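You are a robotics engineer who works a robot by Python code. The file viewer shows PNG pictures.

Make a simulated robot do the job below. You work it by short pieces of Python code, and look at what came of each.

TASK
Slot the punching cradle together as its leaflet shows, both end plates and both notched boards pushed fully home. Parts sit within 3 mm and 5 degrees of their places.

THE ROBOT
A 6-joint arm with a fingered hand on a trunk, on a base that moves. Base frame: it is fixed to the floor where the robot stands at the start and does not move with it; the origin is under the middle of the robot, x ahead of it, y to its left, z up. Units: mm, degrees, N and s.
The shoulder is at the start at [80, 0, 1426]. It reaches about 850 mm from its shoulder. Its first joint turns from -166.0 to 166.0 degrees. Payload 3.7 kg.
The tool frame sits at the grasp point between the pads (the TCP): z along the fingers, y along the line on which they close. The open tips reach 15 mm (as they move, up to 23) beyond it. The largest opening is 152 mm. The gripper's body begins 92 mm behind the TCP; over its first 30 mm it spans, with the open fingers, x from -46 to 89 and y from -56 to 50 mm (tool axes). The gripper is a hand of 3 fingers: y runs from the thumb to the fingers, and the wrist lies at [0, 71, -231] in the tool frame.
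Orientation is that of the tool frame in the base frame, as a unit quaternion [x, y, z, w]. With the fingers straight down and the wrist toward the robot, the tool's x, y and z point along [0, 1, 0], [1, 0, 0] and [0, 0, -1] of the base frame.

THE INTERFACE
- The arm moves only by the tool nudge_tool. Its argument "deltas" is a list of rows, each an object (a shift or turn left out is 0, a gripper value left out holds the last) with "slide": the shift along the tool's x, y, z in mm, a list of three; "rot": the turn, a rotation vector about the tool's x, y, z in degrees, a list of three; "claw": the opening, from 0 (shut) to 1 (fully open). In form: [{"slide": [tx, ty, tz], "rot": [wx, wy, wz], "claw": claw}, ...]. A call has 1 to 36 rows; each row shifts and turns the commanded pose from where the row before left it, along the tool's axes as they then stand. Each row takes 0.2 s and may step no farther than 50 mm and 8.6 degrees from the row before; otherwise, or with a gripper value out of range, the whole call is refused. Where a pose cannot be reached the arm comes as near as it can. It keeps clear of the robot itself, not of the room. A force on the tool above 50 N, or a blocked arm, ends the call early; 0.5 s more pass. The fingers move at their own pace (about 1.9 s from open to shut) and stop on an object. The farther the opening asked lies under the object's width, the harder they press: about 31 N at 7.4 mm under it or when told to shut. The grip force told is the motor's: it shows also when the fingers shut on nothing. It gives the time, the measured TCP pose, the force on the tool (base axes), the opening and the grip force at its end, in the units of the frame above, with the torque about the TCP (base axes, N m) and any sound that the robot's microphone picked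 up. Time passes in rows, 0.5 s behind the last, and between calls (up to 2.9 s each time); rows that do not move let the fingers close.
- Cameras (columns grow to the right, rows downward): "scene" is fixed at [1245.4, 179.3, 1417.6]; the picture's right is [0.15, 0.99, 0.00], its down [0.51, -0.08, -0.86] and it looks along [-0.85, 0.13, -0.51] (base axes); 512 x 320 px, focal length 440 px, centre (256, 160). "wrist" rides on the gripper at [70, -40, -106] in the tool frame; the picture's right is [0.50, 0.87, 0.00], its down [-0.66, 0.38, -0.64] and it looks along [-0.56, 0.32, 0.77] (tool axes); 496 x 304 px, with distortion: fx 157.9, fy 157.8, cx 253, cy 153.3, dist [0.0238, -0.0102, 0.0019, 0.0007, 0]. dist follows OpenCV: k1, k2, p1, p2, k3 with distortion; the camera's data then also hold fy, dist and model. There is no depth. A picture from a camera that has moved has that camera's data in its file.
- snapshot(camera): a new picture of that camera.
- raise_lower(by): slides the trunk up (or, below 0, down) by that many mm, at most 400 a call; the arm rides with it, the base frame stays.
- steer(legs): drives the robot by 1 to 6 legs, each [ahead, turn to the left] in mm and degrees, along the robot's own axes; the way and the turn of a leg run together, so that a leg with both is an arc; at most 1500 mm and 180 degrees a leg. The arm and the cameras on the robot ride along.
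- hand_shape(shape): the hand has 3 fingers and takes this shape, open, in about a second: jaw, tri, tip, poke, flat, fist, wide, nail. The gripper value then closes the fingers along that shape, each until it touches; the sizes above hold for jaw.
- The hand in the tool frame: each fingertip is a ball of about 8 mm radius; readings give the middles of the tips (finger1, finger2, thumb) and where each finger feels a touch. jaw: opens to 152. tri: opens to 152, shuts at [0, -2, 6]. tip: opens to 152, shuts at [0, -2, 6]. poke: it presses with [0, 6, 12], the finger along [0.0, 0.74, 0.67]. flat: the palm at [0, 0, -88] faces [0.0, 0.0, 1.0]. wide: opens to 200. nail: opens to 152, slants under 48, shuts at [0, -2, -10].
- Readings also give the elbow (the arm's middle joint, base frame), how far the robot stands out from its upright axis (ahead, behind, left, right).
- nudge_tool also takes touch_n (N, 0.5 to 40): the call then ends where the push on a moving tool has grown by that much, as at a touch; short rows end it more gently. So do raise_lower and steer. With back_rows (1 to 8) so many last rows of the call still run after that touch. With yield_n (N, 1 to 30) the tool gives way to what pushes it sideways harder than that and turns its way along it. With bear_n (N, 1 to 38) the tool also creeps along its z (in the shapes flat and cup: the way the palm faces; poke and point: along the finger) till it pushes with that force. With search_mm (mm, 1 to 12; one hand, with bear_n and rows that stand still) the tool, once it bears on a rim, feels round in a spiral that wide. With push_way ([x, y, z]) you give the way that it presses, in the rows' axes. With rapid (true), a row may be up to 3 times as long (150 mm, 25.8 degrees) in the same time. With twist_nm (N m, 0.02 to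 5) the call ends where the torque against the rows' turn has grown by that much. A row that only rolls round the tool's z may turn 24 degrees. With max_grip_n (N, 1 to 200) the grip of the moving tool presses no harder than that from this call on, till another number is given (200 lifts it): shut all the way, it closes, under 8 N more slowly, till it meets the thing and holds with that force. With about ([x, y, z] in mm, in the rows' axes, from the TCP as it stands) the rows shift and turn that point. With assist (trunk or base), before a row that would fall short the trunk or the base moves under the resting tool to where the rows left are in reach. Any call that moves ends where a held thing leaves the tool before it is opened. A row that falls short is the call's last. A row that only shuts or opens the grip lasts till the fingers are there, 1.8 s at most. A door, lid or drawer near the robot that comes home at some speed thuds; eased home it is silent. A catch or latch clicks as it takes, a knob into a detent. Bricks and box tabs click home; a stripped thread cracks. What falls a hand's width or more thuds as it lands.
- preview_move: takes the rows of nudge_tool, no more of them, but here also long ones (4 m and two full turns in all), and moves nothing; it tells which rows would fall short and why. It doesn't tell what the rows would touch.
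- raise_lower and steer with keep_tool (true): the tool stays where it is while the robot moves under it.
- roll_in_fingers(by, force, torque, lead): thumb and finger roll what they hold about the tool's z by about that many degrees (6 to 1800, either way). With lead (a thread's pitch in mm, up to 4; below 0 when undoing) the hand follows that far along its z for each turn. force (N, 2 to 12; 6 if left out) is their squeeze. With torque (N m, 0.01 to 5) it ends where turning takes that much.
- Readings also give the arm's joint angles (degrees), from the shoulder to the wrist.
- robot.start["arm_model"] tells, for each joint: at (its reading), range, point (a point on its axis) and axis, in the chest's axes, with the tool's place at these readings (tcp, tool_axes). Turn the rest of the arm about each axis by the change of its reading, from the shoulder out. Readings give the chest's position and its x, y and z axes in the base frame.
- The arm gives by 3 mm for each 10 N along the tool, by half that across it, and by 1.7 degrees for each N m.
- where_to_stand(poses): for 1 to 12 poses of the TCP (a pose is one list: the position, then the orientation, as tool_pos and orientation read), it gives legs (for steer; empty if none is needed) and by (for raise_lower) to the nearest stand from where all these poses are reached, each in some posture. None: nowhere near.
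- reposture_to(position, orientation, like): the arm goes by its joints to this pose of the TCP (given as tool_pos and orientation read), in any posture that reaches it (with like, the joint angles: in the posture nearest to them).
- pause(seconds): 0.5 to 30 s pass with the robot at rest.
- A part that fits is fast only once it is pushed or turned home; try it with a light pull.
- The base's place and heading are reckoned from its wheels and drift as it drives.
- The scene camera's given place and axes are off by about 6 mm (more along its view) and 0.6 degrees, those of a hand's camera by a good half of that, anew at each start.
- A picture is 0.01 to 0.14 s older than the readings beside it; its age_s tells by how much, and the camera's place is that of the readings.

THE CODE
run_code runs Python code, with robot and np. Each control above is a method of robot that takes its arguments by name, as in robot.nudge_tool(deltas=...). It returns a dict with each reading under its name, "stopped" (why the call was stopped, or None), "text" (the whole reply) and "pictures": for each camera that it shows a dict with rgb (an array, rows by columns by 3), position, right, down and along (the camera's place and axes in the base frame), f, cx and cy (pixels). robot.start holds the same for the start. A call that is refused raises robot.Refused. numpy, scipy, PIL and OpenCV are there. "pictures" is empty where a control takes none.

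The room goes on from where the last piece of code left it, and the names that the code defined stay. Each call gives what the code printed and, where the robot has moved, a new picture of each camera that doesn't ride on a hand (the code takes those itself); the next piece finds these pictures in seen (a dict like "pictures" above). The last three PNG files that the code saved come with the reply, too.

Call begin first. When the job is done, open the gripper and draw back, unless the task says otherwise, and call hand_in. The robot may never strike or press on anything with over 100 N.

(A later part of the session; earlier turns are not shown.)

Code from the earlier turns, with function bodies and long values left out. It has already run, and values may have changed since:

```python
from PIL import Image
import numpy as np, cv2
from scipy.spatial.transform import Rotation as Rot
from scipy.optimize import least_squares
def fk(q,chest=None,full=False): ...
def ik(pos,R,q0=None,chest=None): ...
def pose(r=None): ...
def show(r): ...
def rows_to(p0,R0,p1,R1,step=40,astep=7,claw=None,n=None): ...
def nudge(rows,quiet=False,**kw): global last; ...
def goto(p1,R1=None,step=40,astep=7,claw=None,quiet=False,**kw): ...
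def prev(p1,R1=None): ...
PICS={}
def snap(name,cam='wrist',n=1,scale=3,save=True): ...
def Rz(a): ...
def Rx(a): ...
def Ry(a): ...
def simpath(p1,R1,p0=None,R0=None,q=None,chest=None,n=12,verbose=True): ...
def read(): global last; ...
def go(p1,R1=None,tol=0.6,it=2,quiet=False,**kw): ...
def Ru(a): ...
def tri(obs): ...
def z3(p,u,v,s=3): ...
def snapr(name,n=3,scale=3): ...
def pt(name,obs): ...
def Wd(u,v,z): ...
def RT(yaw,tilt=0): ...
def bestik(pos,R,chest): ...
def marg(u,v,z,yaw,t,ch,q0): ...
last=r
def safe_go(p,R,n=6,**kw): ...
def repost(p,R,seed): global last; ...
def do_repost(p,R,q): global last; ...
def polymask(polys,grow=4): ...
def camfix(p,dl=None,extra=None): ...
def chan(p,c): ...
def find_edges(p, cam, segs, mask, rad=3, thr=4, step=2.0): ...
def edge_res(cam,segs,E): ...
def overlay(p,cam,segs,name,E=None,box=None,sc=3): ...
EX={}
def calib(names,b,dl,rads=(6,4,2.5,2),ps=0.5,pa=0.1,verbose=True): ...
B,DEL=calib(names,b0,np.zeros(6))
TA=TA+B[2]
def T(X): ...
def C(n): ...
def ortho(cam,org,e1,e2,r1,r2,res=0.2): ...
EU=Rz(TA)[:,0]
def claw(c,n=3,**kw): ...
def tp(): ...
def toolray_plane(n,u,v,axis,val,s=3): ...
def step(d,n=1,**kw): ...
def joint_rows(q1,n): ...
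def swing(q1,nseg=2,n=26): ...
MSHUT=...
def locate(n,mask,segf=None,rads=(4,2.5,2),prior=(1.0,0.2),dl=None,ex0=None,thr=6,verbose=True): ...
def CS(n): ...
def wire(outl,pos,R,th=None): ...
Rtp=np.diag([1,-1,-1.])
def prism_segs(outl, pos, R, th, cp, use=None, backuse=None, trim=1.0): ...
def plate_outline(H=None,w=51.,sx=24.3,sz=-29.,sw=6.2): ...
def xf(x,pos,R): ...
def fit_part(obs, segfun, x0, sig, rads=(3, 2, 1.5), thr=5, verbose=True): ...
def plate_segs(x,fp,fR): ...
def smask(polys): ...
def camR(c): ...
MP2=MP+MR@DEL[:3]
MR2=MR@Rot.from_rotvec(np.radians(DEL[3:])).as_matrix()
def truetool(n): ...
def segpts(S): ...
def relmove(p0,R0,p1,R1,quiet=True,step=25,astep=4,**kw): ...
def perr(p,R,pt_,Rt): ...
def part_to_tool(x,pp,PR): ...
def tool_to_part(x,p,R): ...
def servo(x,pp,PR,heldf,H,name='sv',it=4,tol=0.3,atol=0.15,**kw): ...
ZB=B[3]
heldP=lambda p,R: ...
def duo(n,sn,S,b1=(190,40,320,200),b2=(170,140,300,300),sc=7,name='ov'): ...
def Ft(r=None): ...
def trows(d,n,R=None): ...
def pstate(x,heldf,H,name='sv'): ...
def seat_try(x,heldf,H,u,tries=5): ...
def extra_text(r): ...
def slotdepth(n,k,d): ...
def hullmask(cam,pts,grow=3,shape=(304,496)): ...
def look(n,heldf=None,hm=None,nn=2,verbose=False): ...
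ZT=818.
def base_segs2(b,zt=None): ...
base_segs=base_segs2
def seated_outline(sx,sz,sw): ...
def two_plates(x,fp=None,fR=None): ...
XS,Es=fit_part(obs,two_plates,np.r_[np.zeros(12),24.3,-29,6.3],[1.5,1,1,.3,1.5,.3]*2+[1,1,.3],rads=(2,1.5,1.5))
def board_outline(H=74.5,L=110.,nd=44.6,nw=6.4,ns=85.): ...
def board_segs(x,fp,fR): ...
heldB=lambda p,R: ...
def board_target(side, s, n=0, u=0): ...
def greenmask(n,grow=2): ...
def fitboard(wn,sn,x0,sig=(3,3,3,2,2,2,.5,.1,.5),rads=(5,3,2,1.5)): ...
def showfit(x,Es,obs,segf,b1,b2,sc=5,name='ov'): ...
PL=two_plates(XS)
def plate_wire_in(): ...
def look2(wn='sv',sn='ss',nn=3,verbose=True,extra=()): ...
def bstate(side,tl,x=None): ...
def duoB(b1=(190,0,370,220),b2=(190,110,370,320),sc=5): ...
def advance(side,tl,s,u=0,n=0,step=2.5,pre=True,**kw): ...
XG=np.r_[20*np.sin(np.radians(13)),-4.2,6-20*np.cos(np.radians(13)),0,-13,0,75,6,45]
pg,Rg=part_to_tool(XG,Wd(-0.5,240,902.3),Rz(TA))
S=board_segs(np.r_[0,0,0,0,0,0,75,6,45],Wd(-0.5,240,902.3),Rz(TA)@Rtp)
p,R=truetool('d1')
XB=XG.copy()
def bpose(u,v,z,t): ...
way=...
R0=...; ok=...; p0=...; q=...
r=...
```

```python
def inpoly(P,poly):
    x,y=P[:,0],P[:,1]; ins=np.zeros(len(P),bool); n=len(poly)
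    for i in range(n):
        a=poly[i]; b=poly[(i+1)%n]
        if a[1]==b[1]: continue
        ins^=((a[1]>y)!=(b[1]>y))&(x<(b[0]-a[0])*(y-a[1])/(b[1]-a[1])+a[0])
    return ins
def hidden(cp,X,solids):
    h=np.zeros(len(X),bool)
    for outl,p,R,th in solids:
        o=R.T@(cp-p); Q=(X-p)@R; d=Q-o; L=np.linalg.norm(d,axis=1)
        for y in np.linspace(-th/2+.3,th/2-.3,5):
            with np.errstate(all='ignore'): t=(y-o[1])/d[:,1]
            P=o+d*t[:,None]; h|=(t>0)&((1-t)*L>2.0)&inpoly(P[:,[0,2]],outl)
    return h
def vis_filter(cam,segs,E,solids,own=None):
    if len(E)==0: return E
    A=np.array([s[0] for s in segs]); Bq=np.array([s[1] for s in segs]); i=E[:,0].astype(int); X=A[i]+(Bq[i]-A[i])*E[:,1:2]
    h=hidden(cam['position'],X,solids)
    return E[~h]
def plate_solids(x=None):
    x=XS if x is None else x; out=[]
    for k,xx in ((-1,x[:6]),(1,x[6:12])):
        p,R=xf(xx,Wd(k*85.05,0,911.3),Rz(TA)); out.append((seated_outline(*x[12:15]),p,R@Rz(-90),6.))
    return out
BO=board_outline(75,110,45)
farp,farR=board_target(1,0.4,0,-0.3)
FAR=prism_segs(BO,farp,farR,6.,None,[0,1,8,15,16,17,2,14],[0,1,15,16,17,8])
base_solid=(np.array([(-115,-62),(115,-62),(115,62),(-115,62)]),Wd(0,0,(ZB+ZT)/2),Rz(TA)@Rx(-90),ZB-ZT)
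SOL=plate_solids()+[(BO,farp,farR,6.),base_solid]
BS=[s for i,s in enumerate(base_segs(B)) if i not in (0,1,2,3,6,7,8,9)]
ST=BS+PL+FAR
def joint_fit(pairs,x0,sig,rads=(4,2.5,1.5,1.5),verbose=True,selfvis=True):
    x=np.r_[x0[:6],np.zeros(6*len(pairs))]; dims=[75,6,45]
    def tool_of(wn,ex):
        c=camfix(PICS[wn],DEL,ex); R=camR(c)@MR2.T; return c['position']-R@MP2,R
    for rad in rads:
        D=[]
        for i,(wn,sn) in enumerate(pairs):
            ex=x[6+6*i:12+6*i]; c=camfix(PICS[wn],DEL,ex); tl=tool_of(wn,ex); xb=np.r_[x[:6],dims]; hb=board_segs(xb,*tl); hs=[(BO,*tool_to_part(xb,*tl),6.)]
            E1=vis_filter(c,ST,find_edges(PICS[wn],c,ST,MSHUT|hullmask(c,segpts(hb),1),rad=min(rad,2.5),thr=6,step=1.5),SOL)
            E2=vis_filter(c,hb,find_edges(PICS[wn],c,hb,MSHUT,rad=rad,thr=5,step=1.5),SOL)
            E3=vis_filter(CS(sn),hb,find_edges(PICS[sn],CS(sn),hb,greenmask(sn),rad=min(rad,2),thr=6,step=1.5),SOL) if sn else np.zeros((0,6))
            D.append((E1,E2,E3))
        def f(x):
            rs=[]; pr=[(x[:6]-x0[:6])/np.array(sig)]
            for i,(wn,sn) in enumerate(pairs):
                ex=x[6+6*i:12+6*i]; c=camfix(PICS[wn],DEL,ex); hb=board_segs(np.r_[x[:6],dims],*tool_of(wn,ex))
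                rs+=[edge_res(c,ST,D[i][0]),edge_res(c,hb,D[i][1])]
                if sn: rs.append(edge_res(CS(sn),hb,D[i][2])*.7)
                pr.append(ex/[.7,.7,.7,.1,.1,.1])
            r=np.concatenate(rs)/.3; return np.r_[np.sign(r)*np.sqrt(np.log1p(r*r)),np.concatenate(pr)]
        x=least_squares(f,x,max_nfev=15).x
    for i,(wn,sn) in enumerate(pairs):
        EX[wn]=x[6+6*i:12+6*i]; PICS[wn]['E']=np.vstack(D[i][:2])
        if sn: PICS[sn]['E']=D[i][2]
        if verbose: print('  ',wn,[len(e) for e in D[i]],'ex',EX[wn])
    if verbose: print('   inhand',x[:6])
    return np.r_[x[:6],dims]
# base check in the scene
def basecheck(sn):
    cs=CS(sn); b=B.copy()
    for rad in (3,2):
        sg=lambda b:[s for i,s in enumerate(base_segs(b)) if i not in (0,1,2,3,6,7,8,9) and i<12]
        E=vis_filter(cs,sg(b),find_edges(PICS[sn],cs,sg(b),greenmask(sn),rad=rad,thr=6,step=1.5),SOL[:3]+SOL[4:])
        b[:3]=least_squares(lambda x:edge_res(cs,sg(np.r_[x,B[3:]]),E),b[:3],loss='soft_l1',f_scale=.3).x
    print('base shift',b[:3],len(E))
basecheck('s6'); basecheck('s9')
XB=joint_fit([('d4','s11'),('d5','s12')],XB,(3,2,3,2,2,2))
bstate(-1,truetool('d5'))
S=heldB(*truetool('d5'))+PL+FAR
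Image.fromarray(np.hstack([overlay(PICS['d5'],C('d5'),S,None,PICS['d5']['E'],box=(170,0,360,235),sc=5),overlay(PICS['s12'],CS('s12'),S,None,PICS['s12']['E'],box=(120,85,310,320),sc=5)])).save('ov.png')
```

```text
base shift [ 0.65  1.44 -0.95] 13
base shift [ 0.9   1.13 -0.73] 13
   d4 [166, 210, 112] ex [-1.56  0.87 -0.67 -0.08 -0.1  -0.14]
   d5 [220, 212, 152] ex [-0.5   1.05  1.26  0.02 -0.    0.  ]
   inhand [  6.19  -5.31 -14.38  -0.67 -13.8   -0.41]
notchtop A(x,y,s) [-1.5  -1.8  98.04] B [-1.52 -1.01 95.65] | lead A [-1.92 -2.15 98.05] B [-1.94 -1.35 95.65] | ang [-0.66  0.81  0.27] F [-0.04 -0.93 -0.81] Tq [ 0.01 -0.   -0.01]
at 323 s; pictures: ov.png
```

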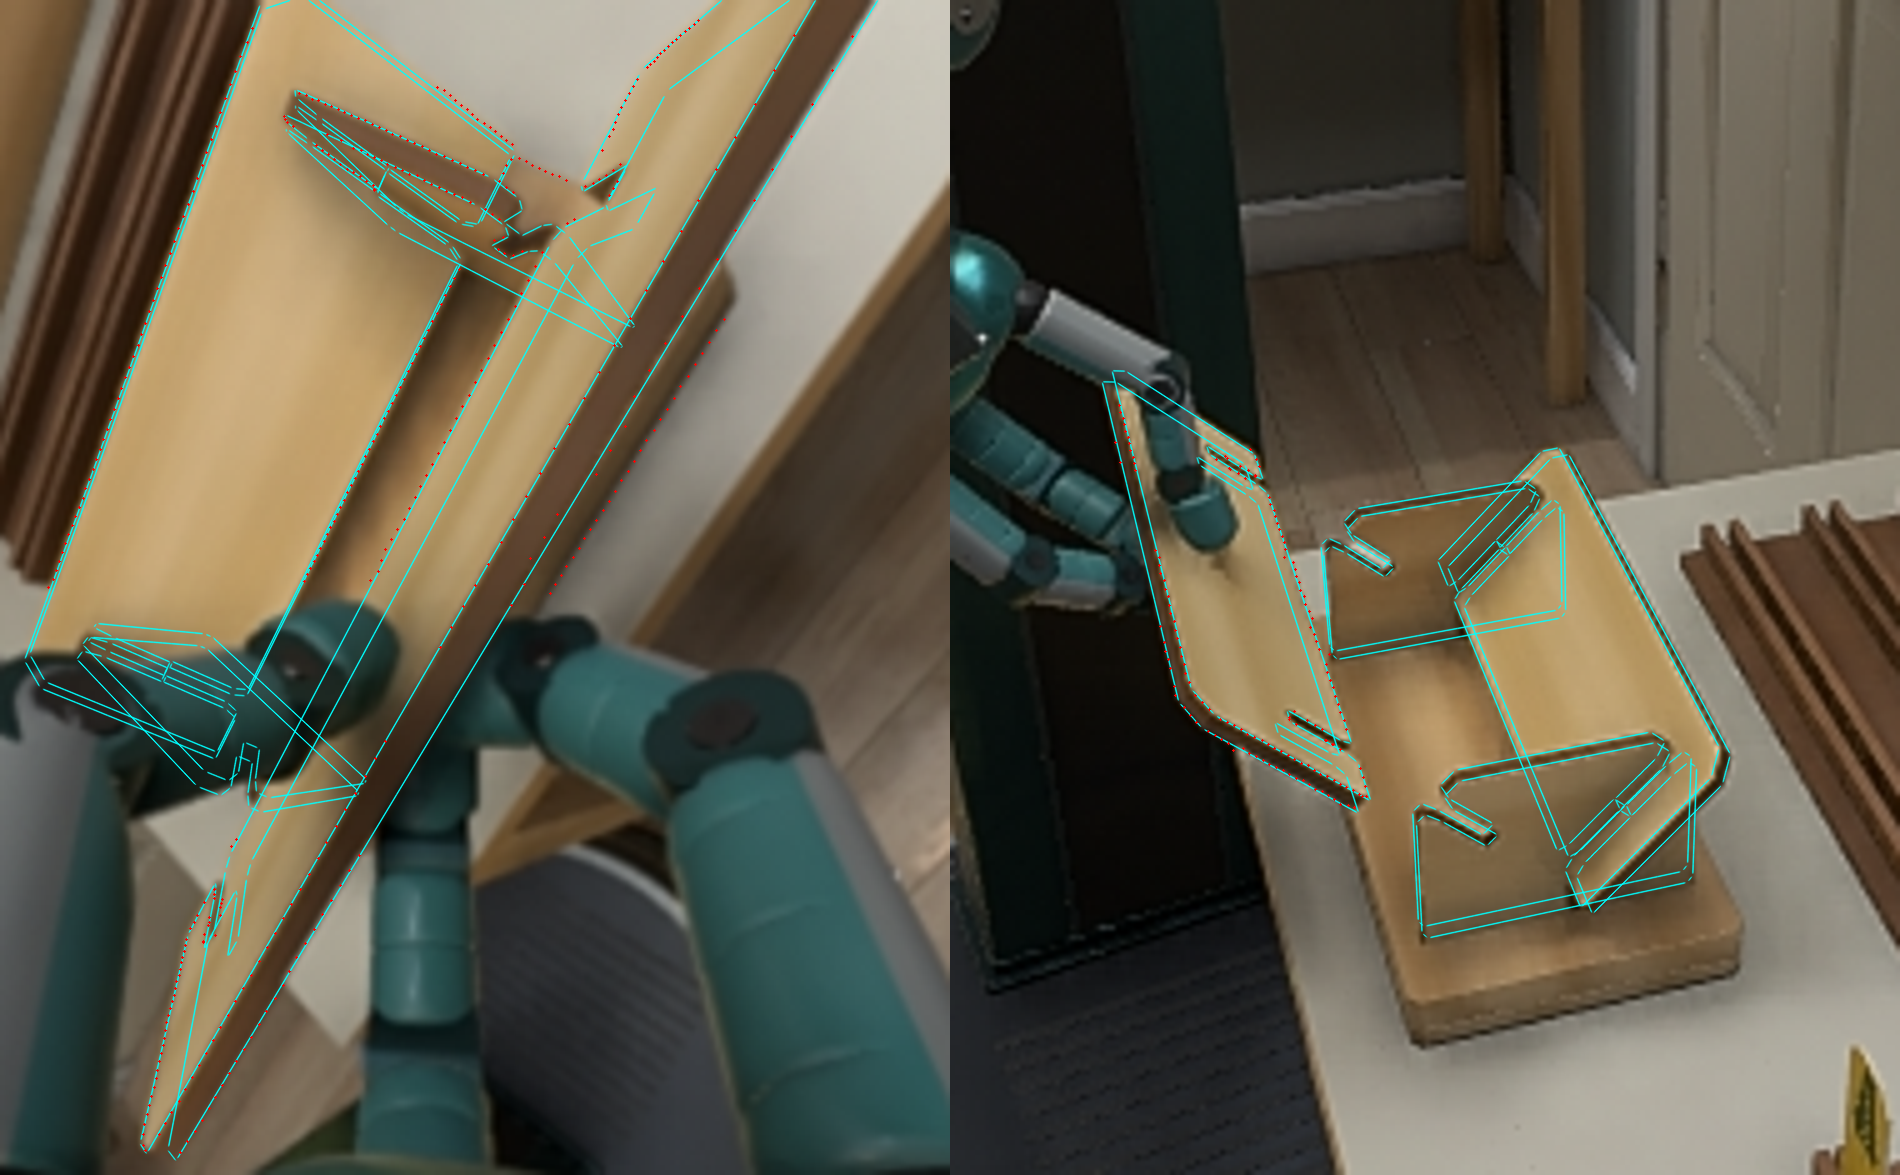

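```python
def look3(sig=(.15,.15,.15,.1,.1,.1)):
    global XBn
    snap('sv',n=3,save=False); snap('ss','scene',n=3,save=False)
    XBn=joint_fit([('sv','ss')],XB,sig,rads=(2.5,1.5,1.5))
    return truetool('sv')
def advance(side,tl,s,u=0,n=0,step=2.5,**kw):
    out,ang=bstate(side,tl); s0=out[:,2].mean()
    p1,R1=part_to_tool(XB,*board_target(side,s0-2,n,u)); p2,R2=part_to_tool(XB,*board_target(side,s,n,u))
    rows=rows_to(*tl,p1,R1,n=2)+rows_to(p1,R1,p2,R2,step)
    r=nudge(rows,quiet=True,**kw); print('stopped:',r['stopped']); read()
    tl=look3(); bstate(side,tl,XBn); return tl
tl=advance(-1,truetool('d5'),70,u=-0.3,step=5,touch_n=3)
out,ang=bstate(-1,tl,XBn)
if abs(out[:,:2]).max()<2.5:
    tl=advance(-1,tl,38,u=-0.3,touch_n=2.5)
duoB(b1=(180,0,360,210),b2=(140,110,320,320))
```

```text
notchtop A(x,y,s) [-1.5  -1.8  98.04] B [-1.52 -1.01 95.65] | lead A [-1.92 -2.15 98.05] B [-1.94 -1.35 95.65] | ang [-0.66  0.81  0.27] F [-0.04 -0.93 -0.81] Tq [ 0.01 -0.   -0.01]
stopped: None
   sv [221, 213, 155] ex [-0.04  0.72  0.52  0.06 -0.06  0.01]
   inhand [  6.16  -5.27 -14.44  -0.49 -13.85  -0.45]
notchtop A(x,y,s) [ 0.9  -0.79 68.32] B [ 0.9  -0.9  67.65] | lead A [ 0.79 -0.65 68.33] B [ 0.78 -0.75 67.65] | ang [ 0.28  0.23 -0.04] F [-0.08 -0.63 -0.65] Tq [-0.05  0.03  0.  ]
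notchtop A(x,y,s) [ 0.9  -0.79 68.32] B [ 0.9  -0.9  67.65] | lead A [ 0.79 -0.65 68.33] B [ 0.78 -0.75 67.65] | ang [ 0.28  0.23 -0.04] F [-0.08 -0.63 -0.65] Tq [-0.05  0.03  0.  ]
notchtop A(x,y,s) [ 0.99 -0.8  68.19] B [ 0.99 -1.09 67.68] | lead A [ 0.9  -0.74 68.2 ] B [ 0.89 -1.04 67.68] | ang [ 0.1   0.17 -0.1 ] F [-0.08 -0.63 -0.65] Tq [-0.05  0.03  0.  ]
stopped: None
   sv [251, 205, 128] ex [-0.48 -0.14  0.81 -0.15 -0.19 -0.  ]
   inhand [  6.01  -5.2  -14.34  -0.44 -13.88  -0.24]
notchtop A(x,y,s) [-0.78  0.37 38.58] B [-0.78  0.53 38.33] | lead A [-0.82  0.45 38.58] B [-0.82  0.61 38.33] | ang [0.16 0.08 0.05] F [ 0.08 -0.65 -0.45] Tq [-0.01  0.04 -0.03]
at 329 s; pictures: scene, ov.png, ov2.png
```

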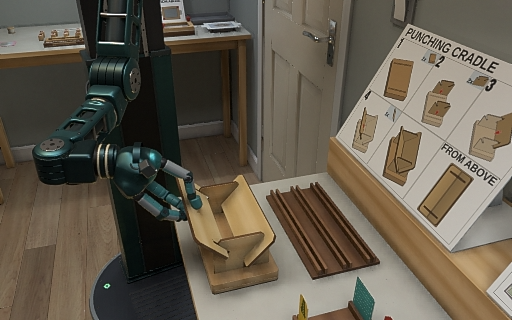

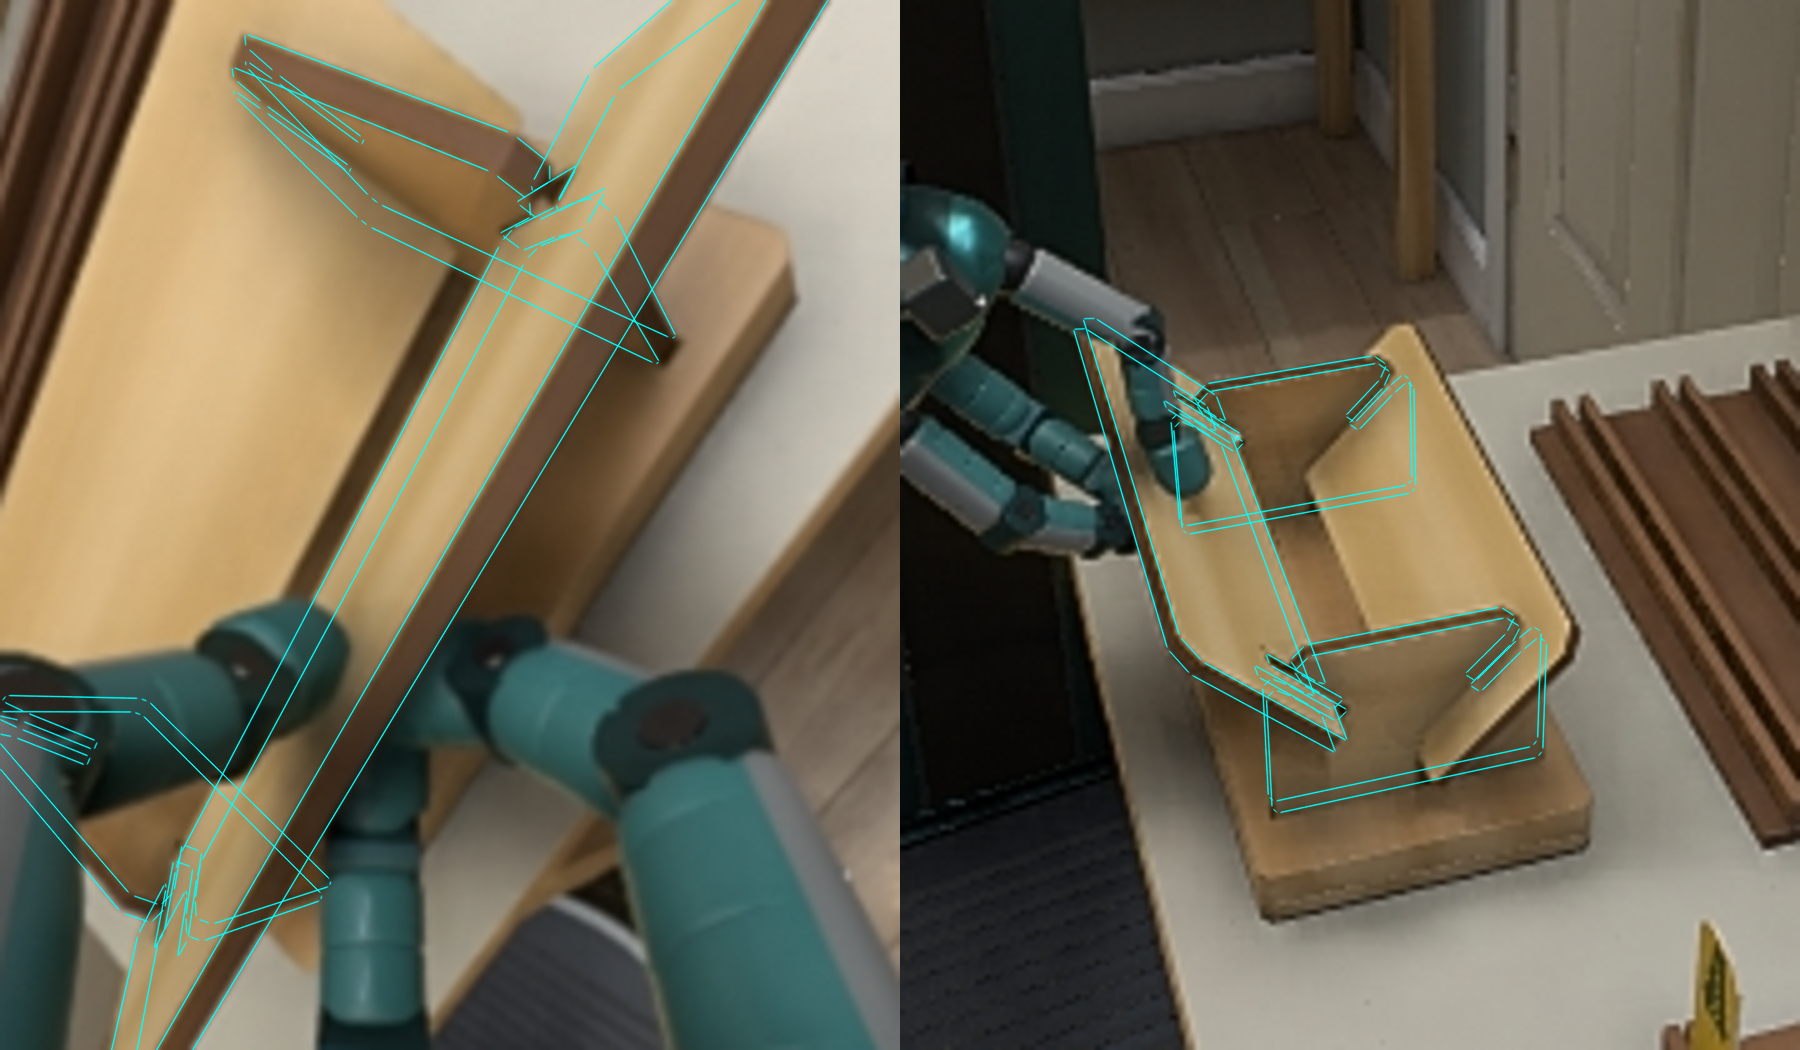

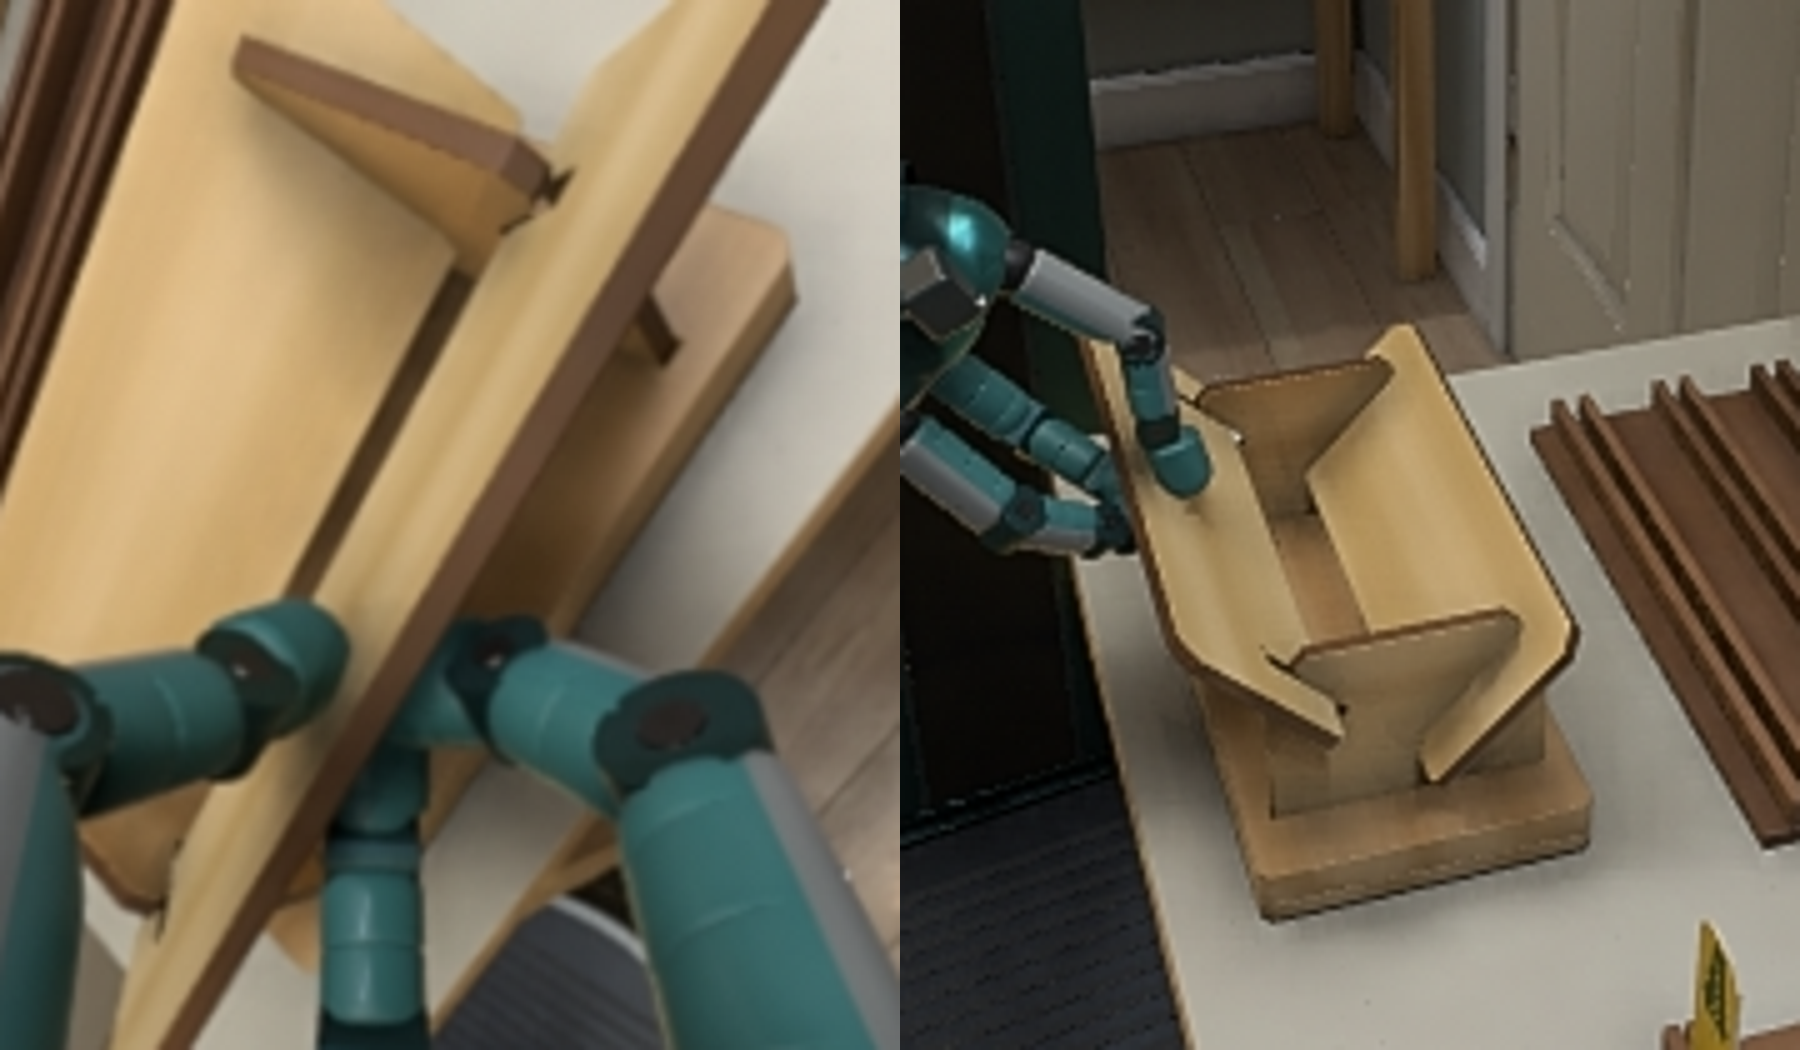

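```python
tl=advance(-1,tl,8,u=-0.2,step=1.5,touch_n=3)
duoB(b1=(180,0,360,210),b2=(140,110,320,320))
```

```text
notchtop A(x,y,s) [-0.54  0.07 38.53] B [-0.54  0.65 38.55] | lead A [-0.54  0.02 38.53] B [-0.54  0.6  38.55] | ang [-0.09 -0.01  0.2 ] F [ 0.08 -0.65 -0.45] Tq [-0.01  0.04 -0.03]
stopped: None
   sv [233, 176, 103] ex [-0.28 -0.05 -0.22 -0.09 -0.16  0.01]
   inhand [  6.02  -5.24 -14.28  -0.43 -13.85  -0.42]
notchtop A(x,y,s) [-0.17  1.4   7.61] B [-0.17  0.92  8.45] | lead A [-0.02  1.53  7.61] B [-0.02  1.04  8.45] | ang [ 0.24 -0.28 -0.16] F [ 0.09 -0.5  -0.69] Tq [-0.06 -0.01 -0.  ]
at 334 s; pictures: scene, ov.png, ov2.png
```

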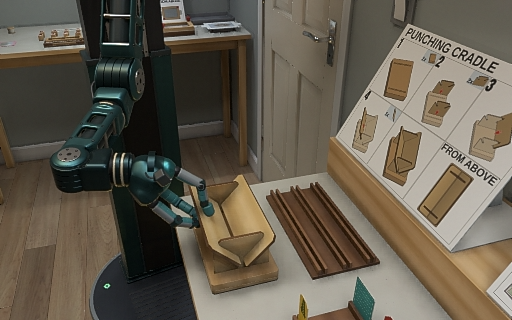

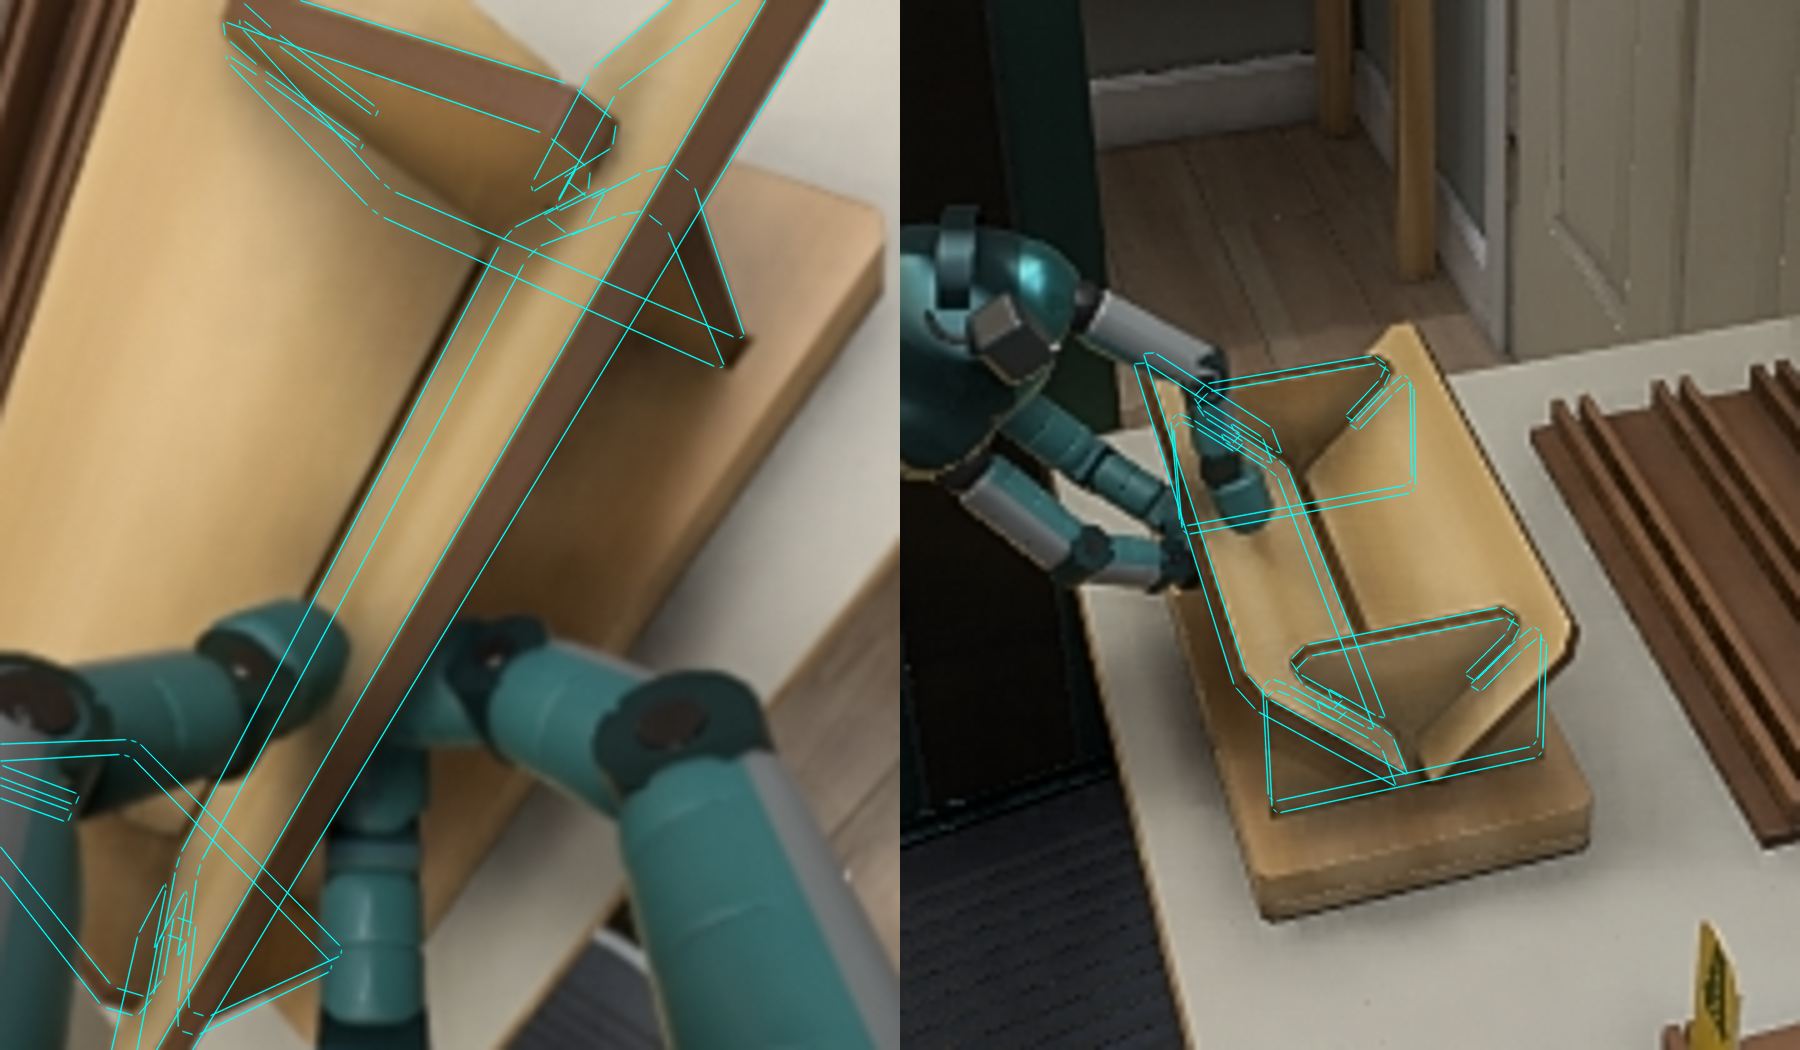

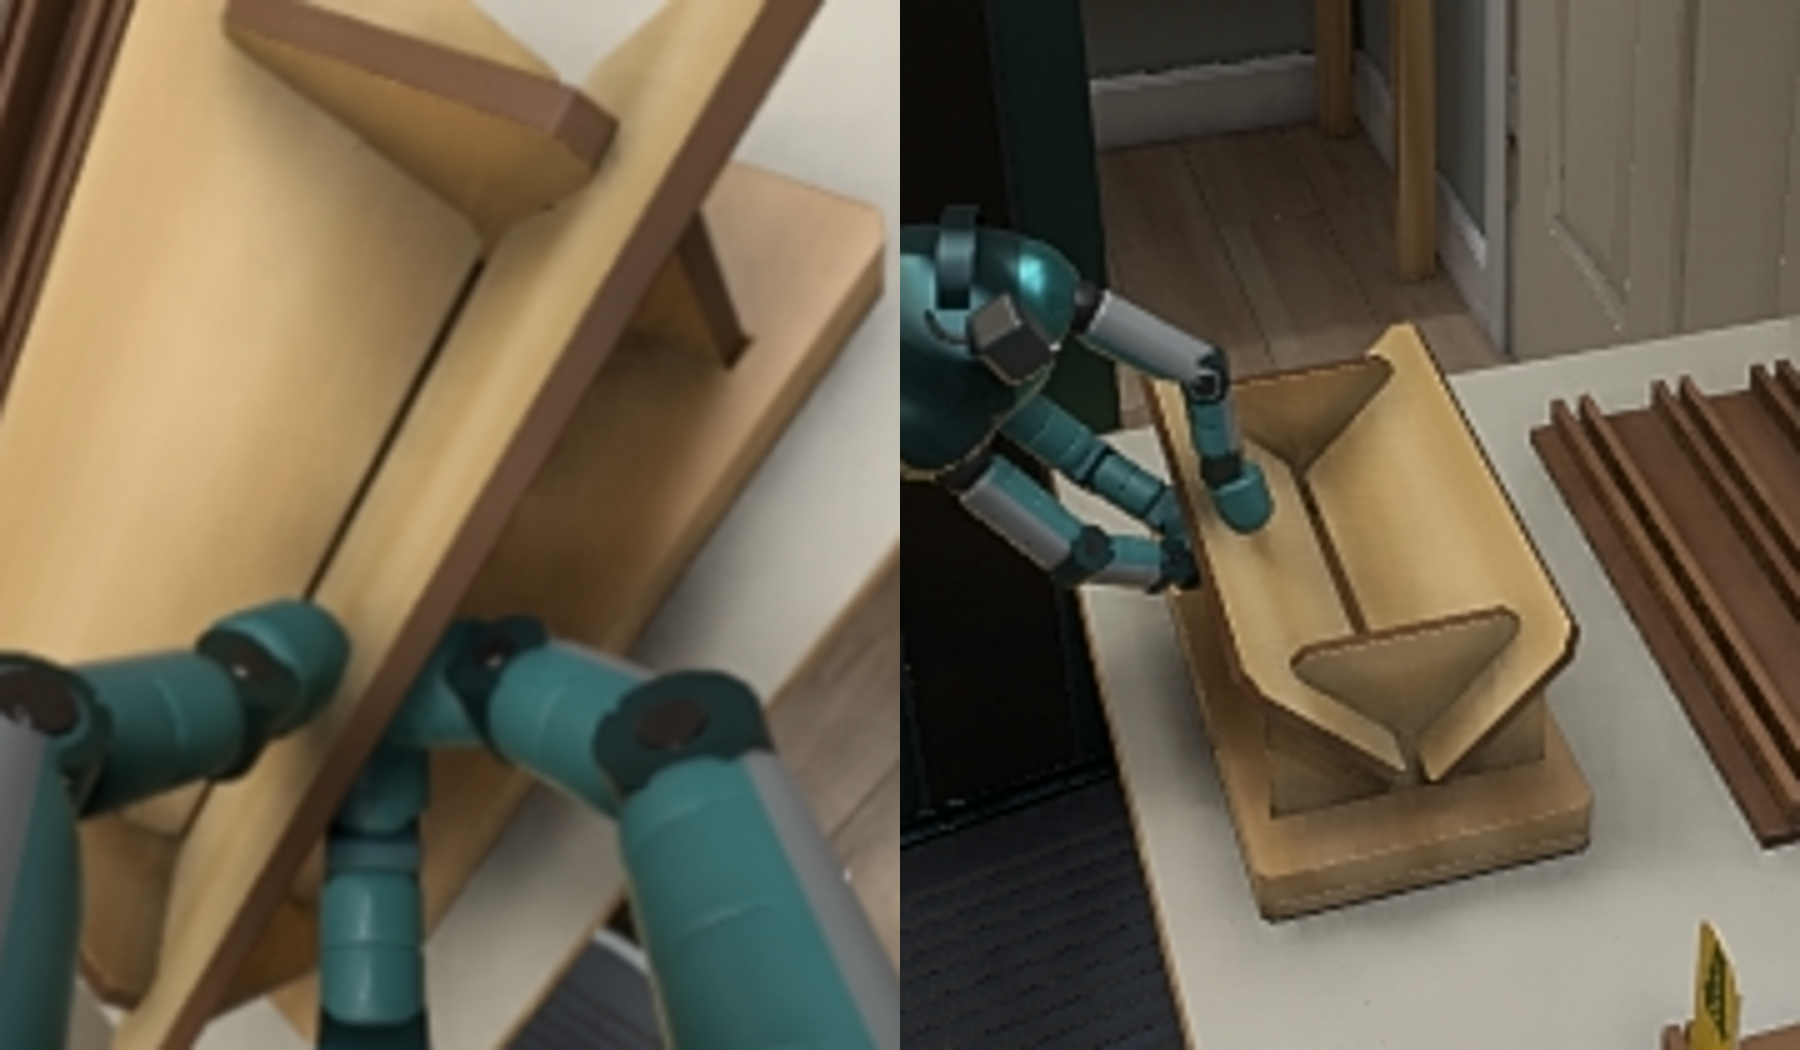

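```python
pw=[float(v) for v in Rot.from_rotvec(np.radians(XBn[3:6])).as_matrix()@[0,0,1]]; print(pw)
try:
    for f,n in ((3.5,16),(6,10)):
        r=nudge([{}]*n,bear_n=f,push_way=pw,quiet=True); print(r['stopped'],extra_text(r)); read()
        tl=look3(); bstate(-1,tl,XBn)
except robot.Refused as e: print('refused',e)
duoB(b1=(180,0,360,210),b2=(140,110,320,320))
```

```text
[-0.23928727961003812, 0.00837187895028774, 0.9709127197949716]
None []
   sv [237, 164, 95] ex [ 0.64  1.38  0.83 -0.14 -0.08 -0.01]
   inhand [  6.    -5.23 -14.44  -0.6  -14.06  -0.5 ]
notchtop A(x,y,s) [-0.    0.77 -0.26] B [-0.01  0.95  0.33] | lead A [ 0.1   0.83 -0.26] B [0.1  1.02 0.33] | ang [ 0.12 -0.2   0.06] F [ 0.82 -0.39  3.19] Tq [-0.03  0.03 -0.  ]
None []
   sv [237, 162, 97] ex [ 0.76  1.31  0.77 -0.19 -0.09 -0.01]
   inhand [  5.98  -5.19 -14.46  -0.51 -14.07  -0.47]
notchtop A(x,y,s) [-0.    0.63 -0.41] B [-0.01  0.85  0.26] | lead A [ 0.11  0.77 -0.41] B [0.11 0.99 0.26] | ang [ 0.26 -0.23  0.07] F [ 0.17 -0.38  5.34] Tq [-0.   -0.03 -0.  ]
at 341 s; pictures: scene, ov.png, ov2.png
```

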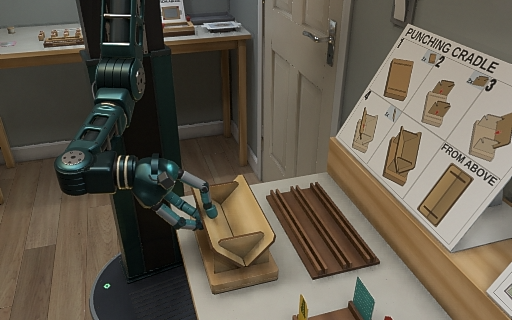

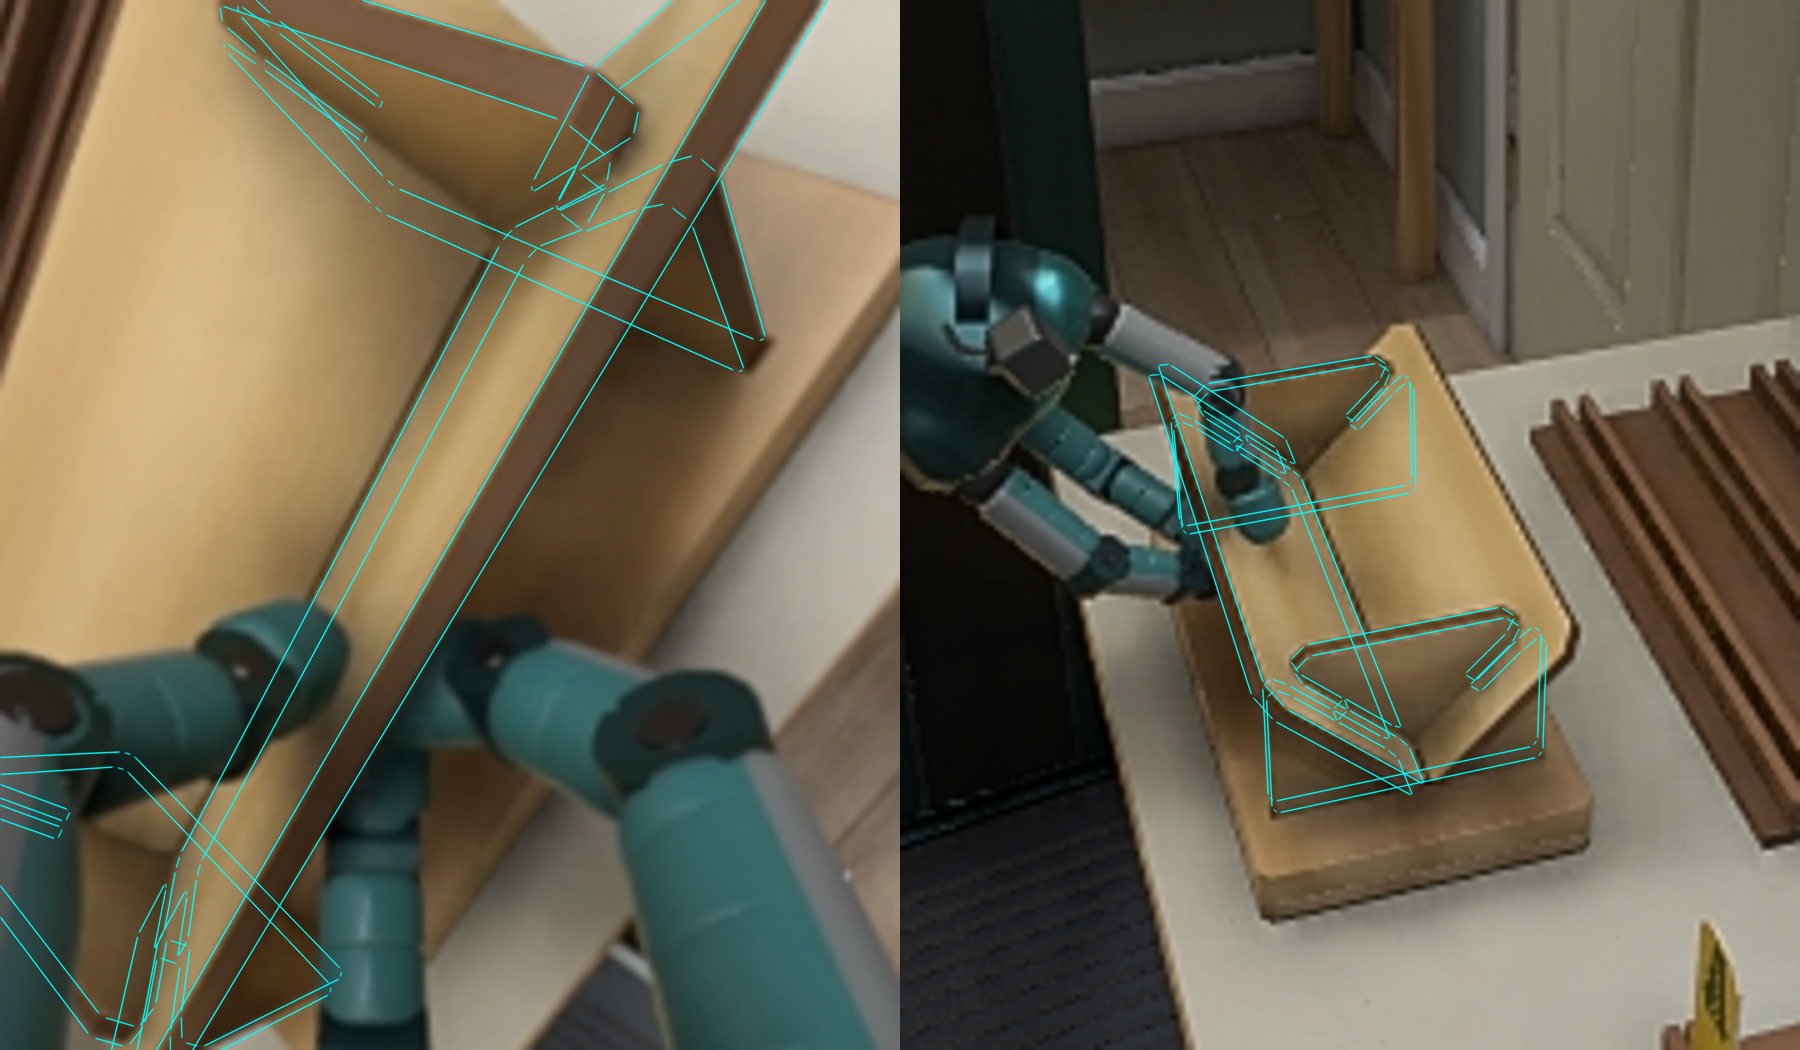

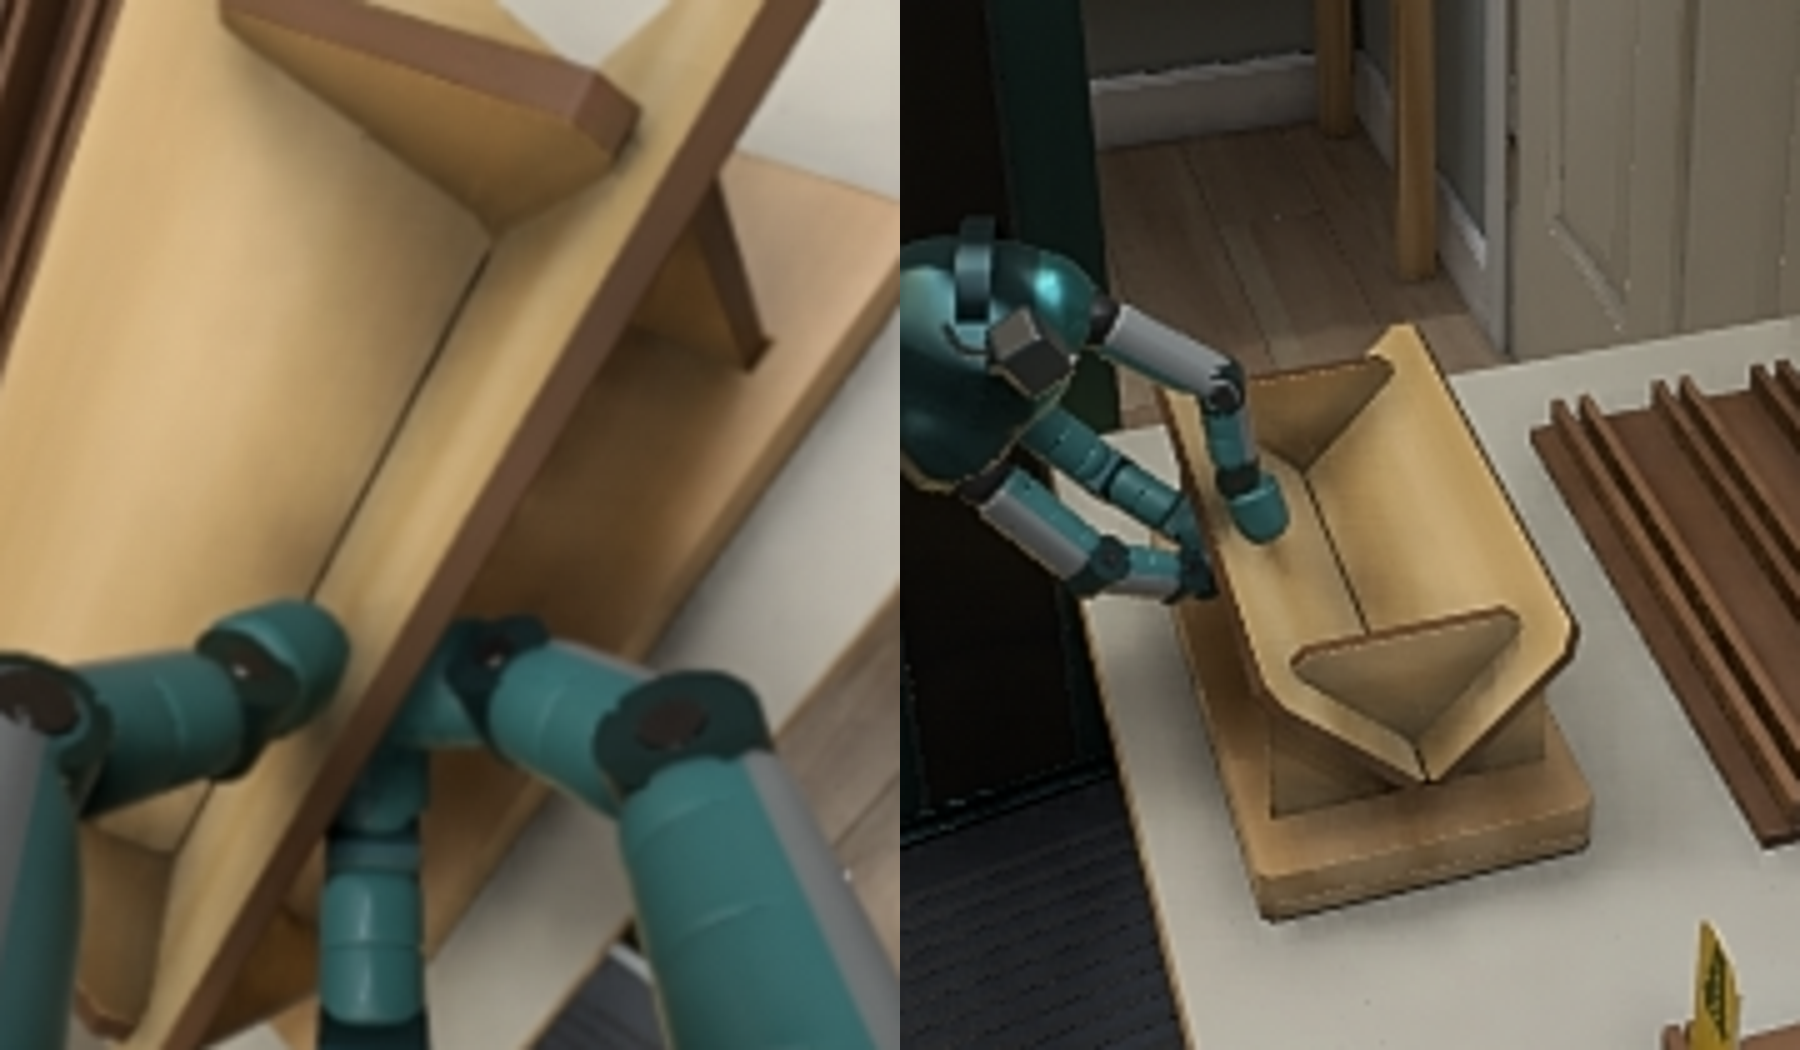

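```python
r=nudge([{}]*6,bear_n=1.5,push_way=pw,quiet=True); read(); print(Ft())
claw(0.2)
r=nudge([{'slide':[-8*v for v in pw]}]*8,touch_n=4); read()
if not r['stopped']:
    safe_go(Wd(0,-90,1000),RT(-92,25)@Rot.from_euler('y',10,degrees=True).as_matrix(),it=0)
    safe_go(Wd(-20,-20,1010),RT(-105,0)@Rot.from_euler('y',10,degrees=True).as_matrix(),it=0,claw=1.0)
    claw(1.0)
    snap('f1',n=4); snap('fs','scene',n=6,save=False)
    Image.fromarray(PICS['fs']['rgb'][150:310,160:310]).resize((150*7,160*7),Image.BICUBIC).save('fs.png')
```

```text
[ 0.13 -0.34  0.19]
t 344.7 pos [571.3, 183.9, 899.7] q [0.916, 0.028, 0.079, -0.392] F [0.2, 0.3, 0.1] T [0.0, 0.02, 0.0] open 31.9 grip 0.0 J [32.9, 20.3, 0.0, 60.2, 84.6, -100.7, 70.0] stopped None
tips [[20.2, 10.7, 5.8], [-20.5, 12.4, 5.8], [-0.9, -24.1, 6.1]]
t 347.7 pos [579.5, 136.7, 946.3] q [0.916, 0.028, 0.079, -0.392] F [-0.4, -0.3, 0.1] T [0.0, -0.03, 0.0] open 31.9 grip 0.1 J [38.7, 22.2, 0.0, 67.5, 86.3, -107.1, 78.9] stopped None
t 349.8 pos [580.7, 142.9, 1001.4] q [0.972, 0.046, 0.064, -0.221] F [0.6, 0.5, -0.5] T [-0.02, -0.03, -0.01] open 31.9 grip 0.1 J [31.0, 23.0, 0.0, 93.5, 71.9, -109.5, 102.0] stopped None
t 351.8 pos [547.7, 206.7, 1007.6] q [0.995, -0.044, 0.087, 0.001] F [-0.5, 0.6, -0.2] T [0.01, 0.01, -0.02] open 151.3 grip 0.1 J [6.8, 18.4, 0.0, 115.5, 36.5, -106.5, 124.1] stopped None
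t 352.7 pos [549.2, 207.7, 1008.2] q [0.995, -0.044, 0.087, 0.001] F [-0.5, -0.1, 0.1] T [-0.04, -0.04, -0.02] open 151.3 grip 0.0 J [6.8, 18.5, 0.0, 115.6, 36.5, -106.7, 124.2] stopped None
tips [[72.7, 42.1, 5.8], [-72.9, 41.7, 6.5], [0.0, -83.2, 6.2]]
at 353 s; pictures: scene, f1.png, fs.png
```

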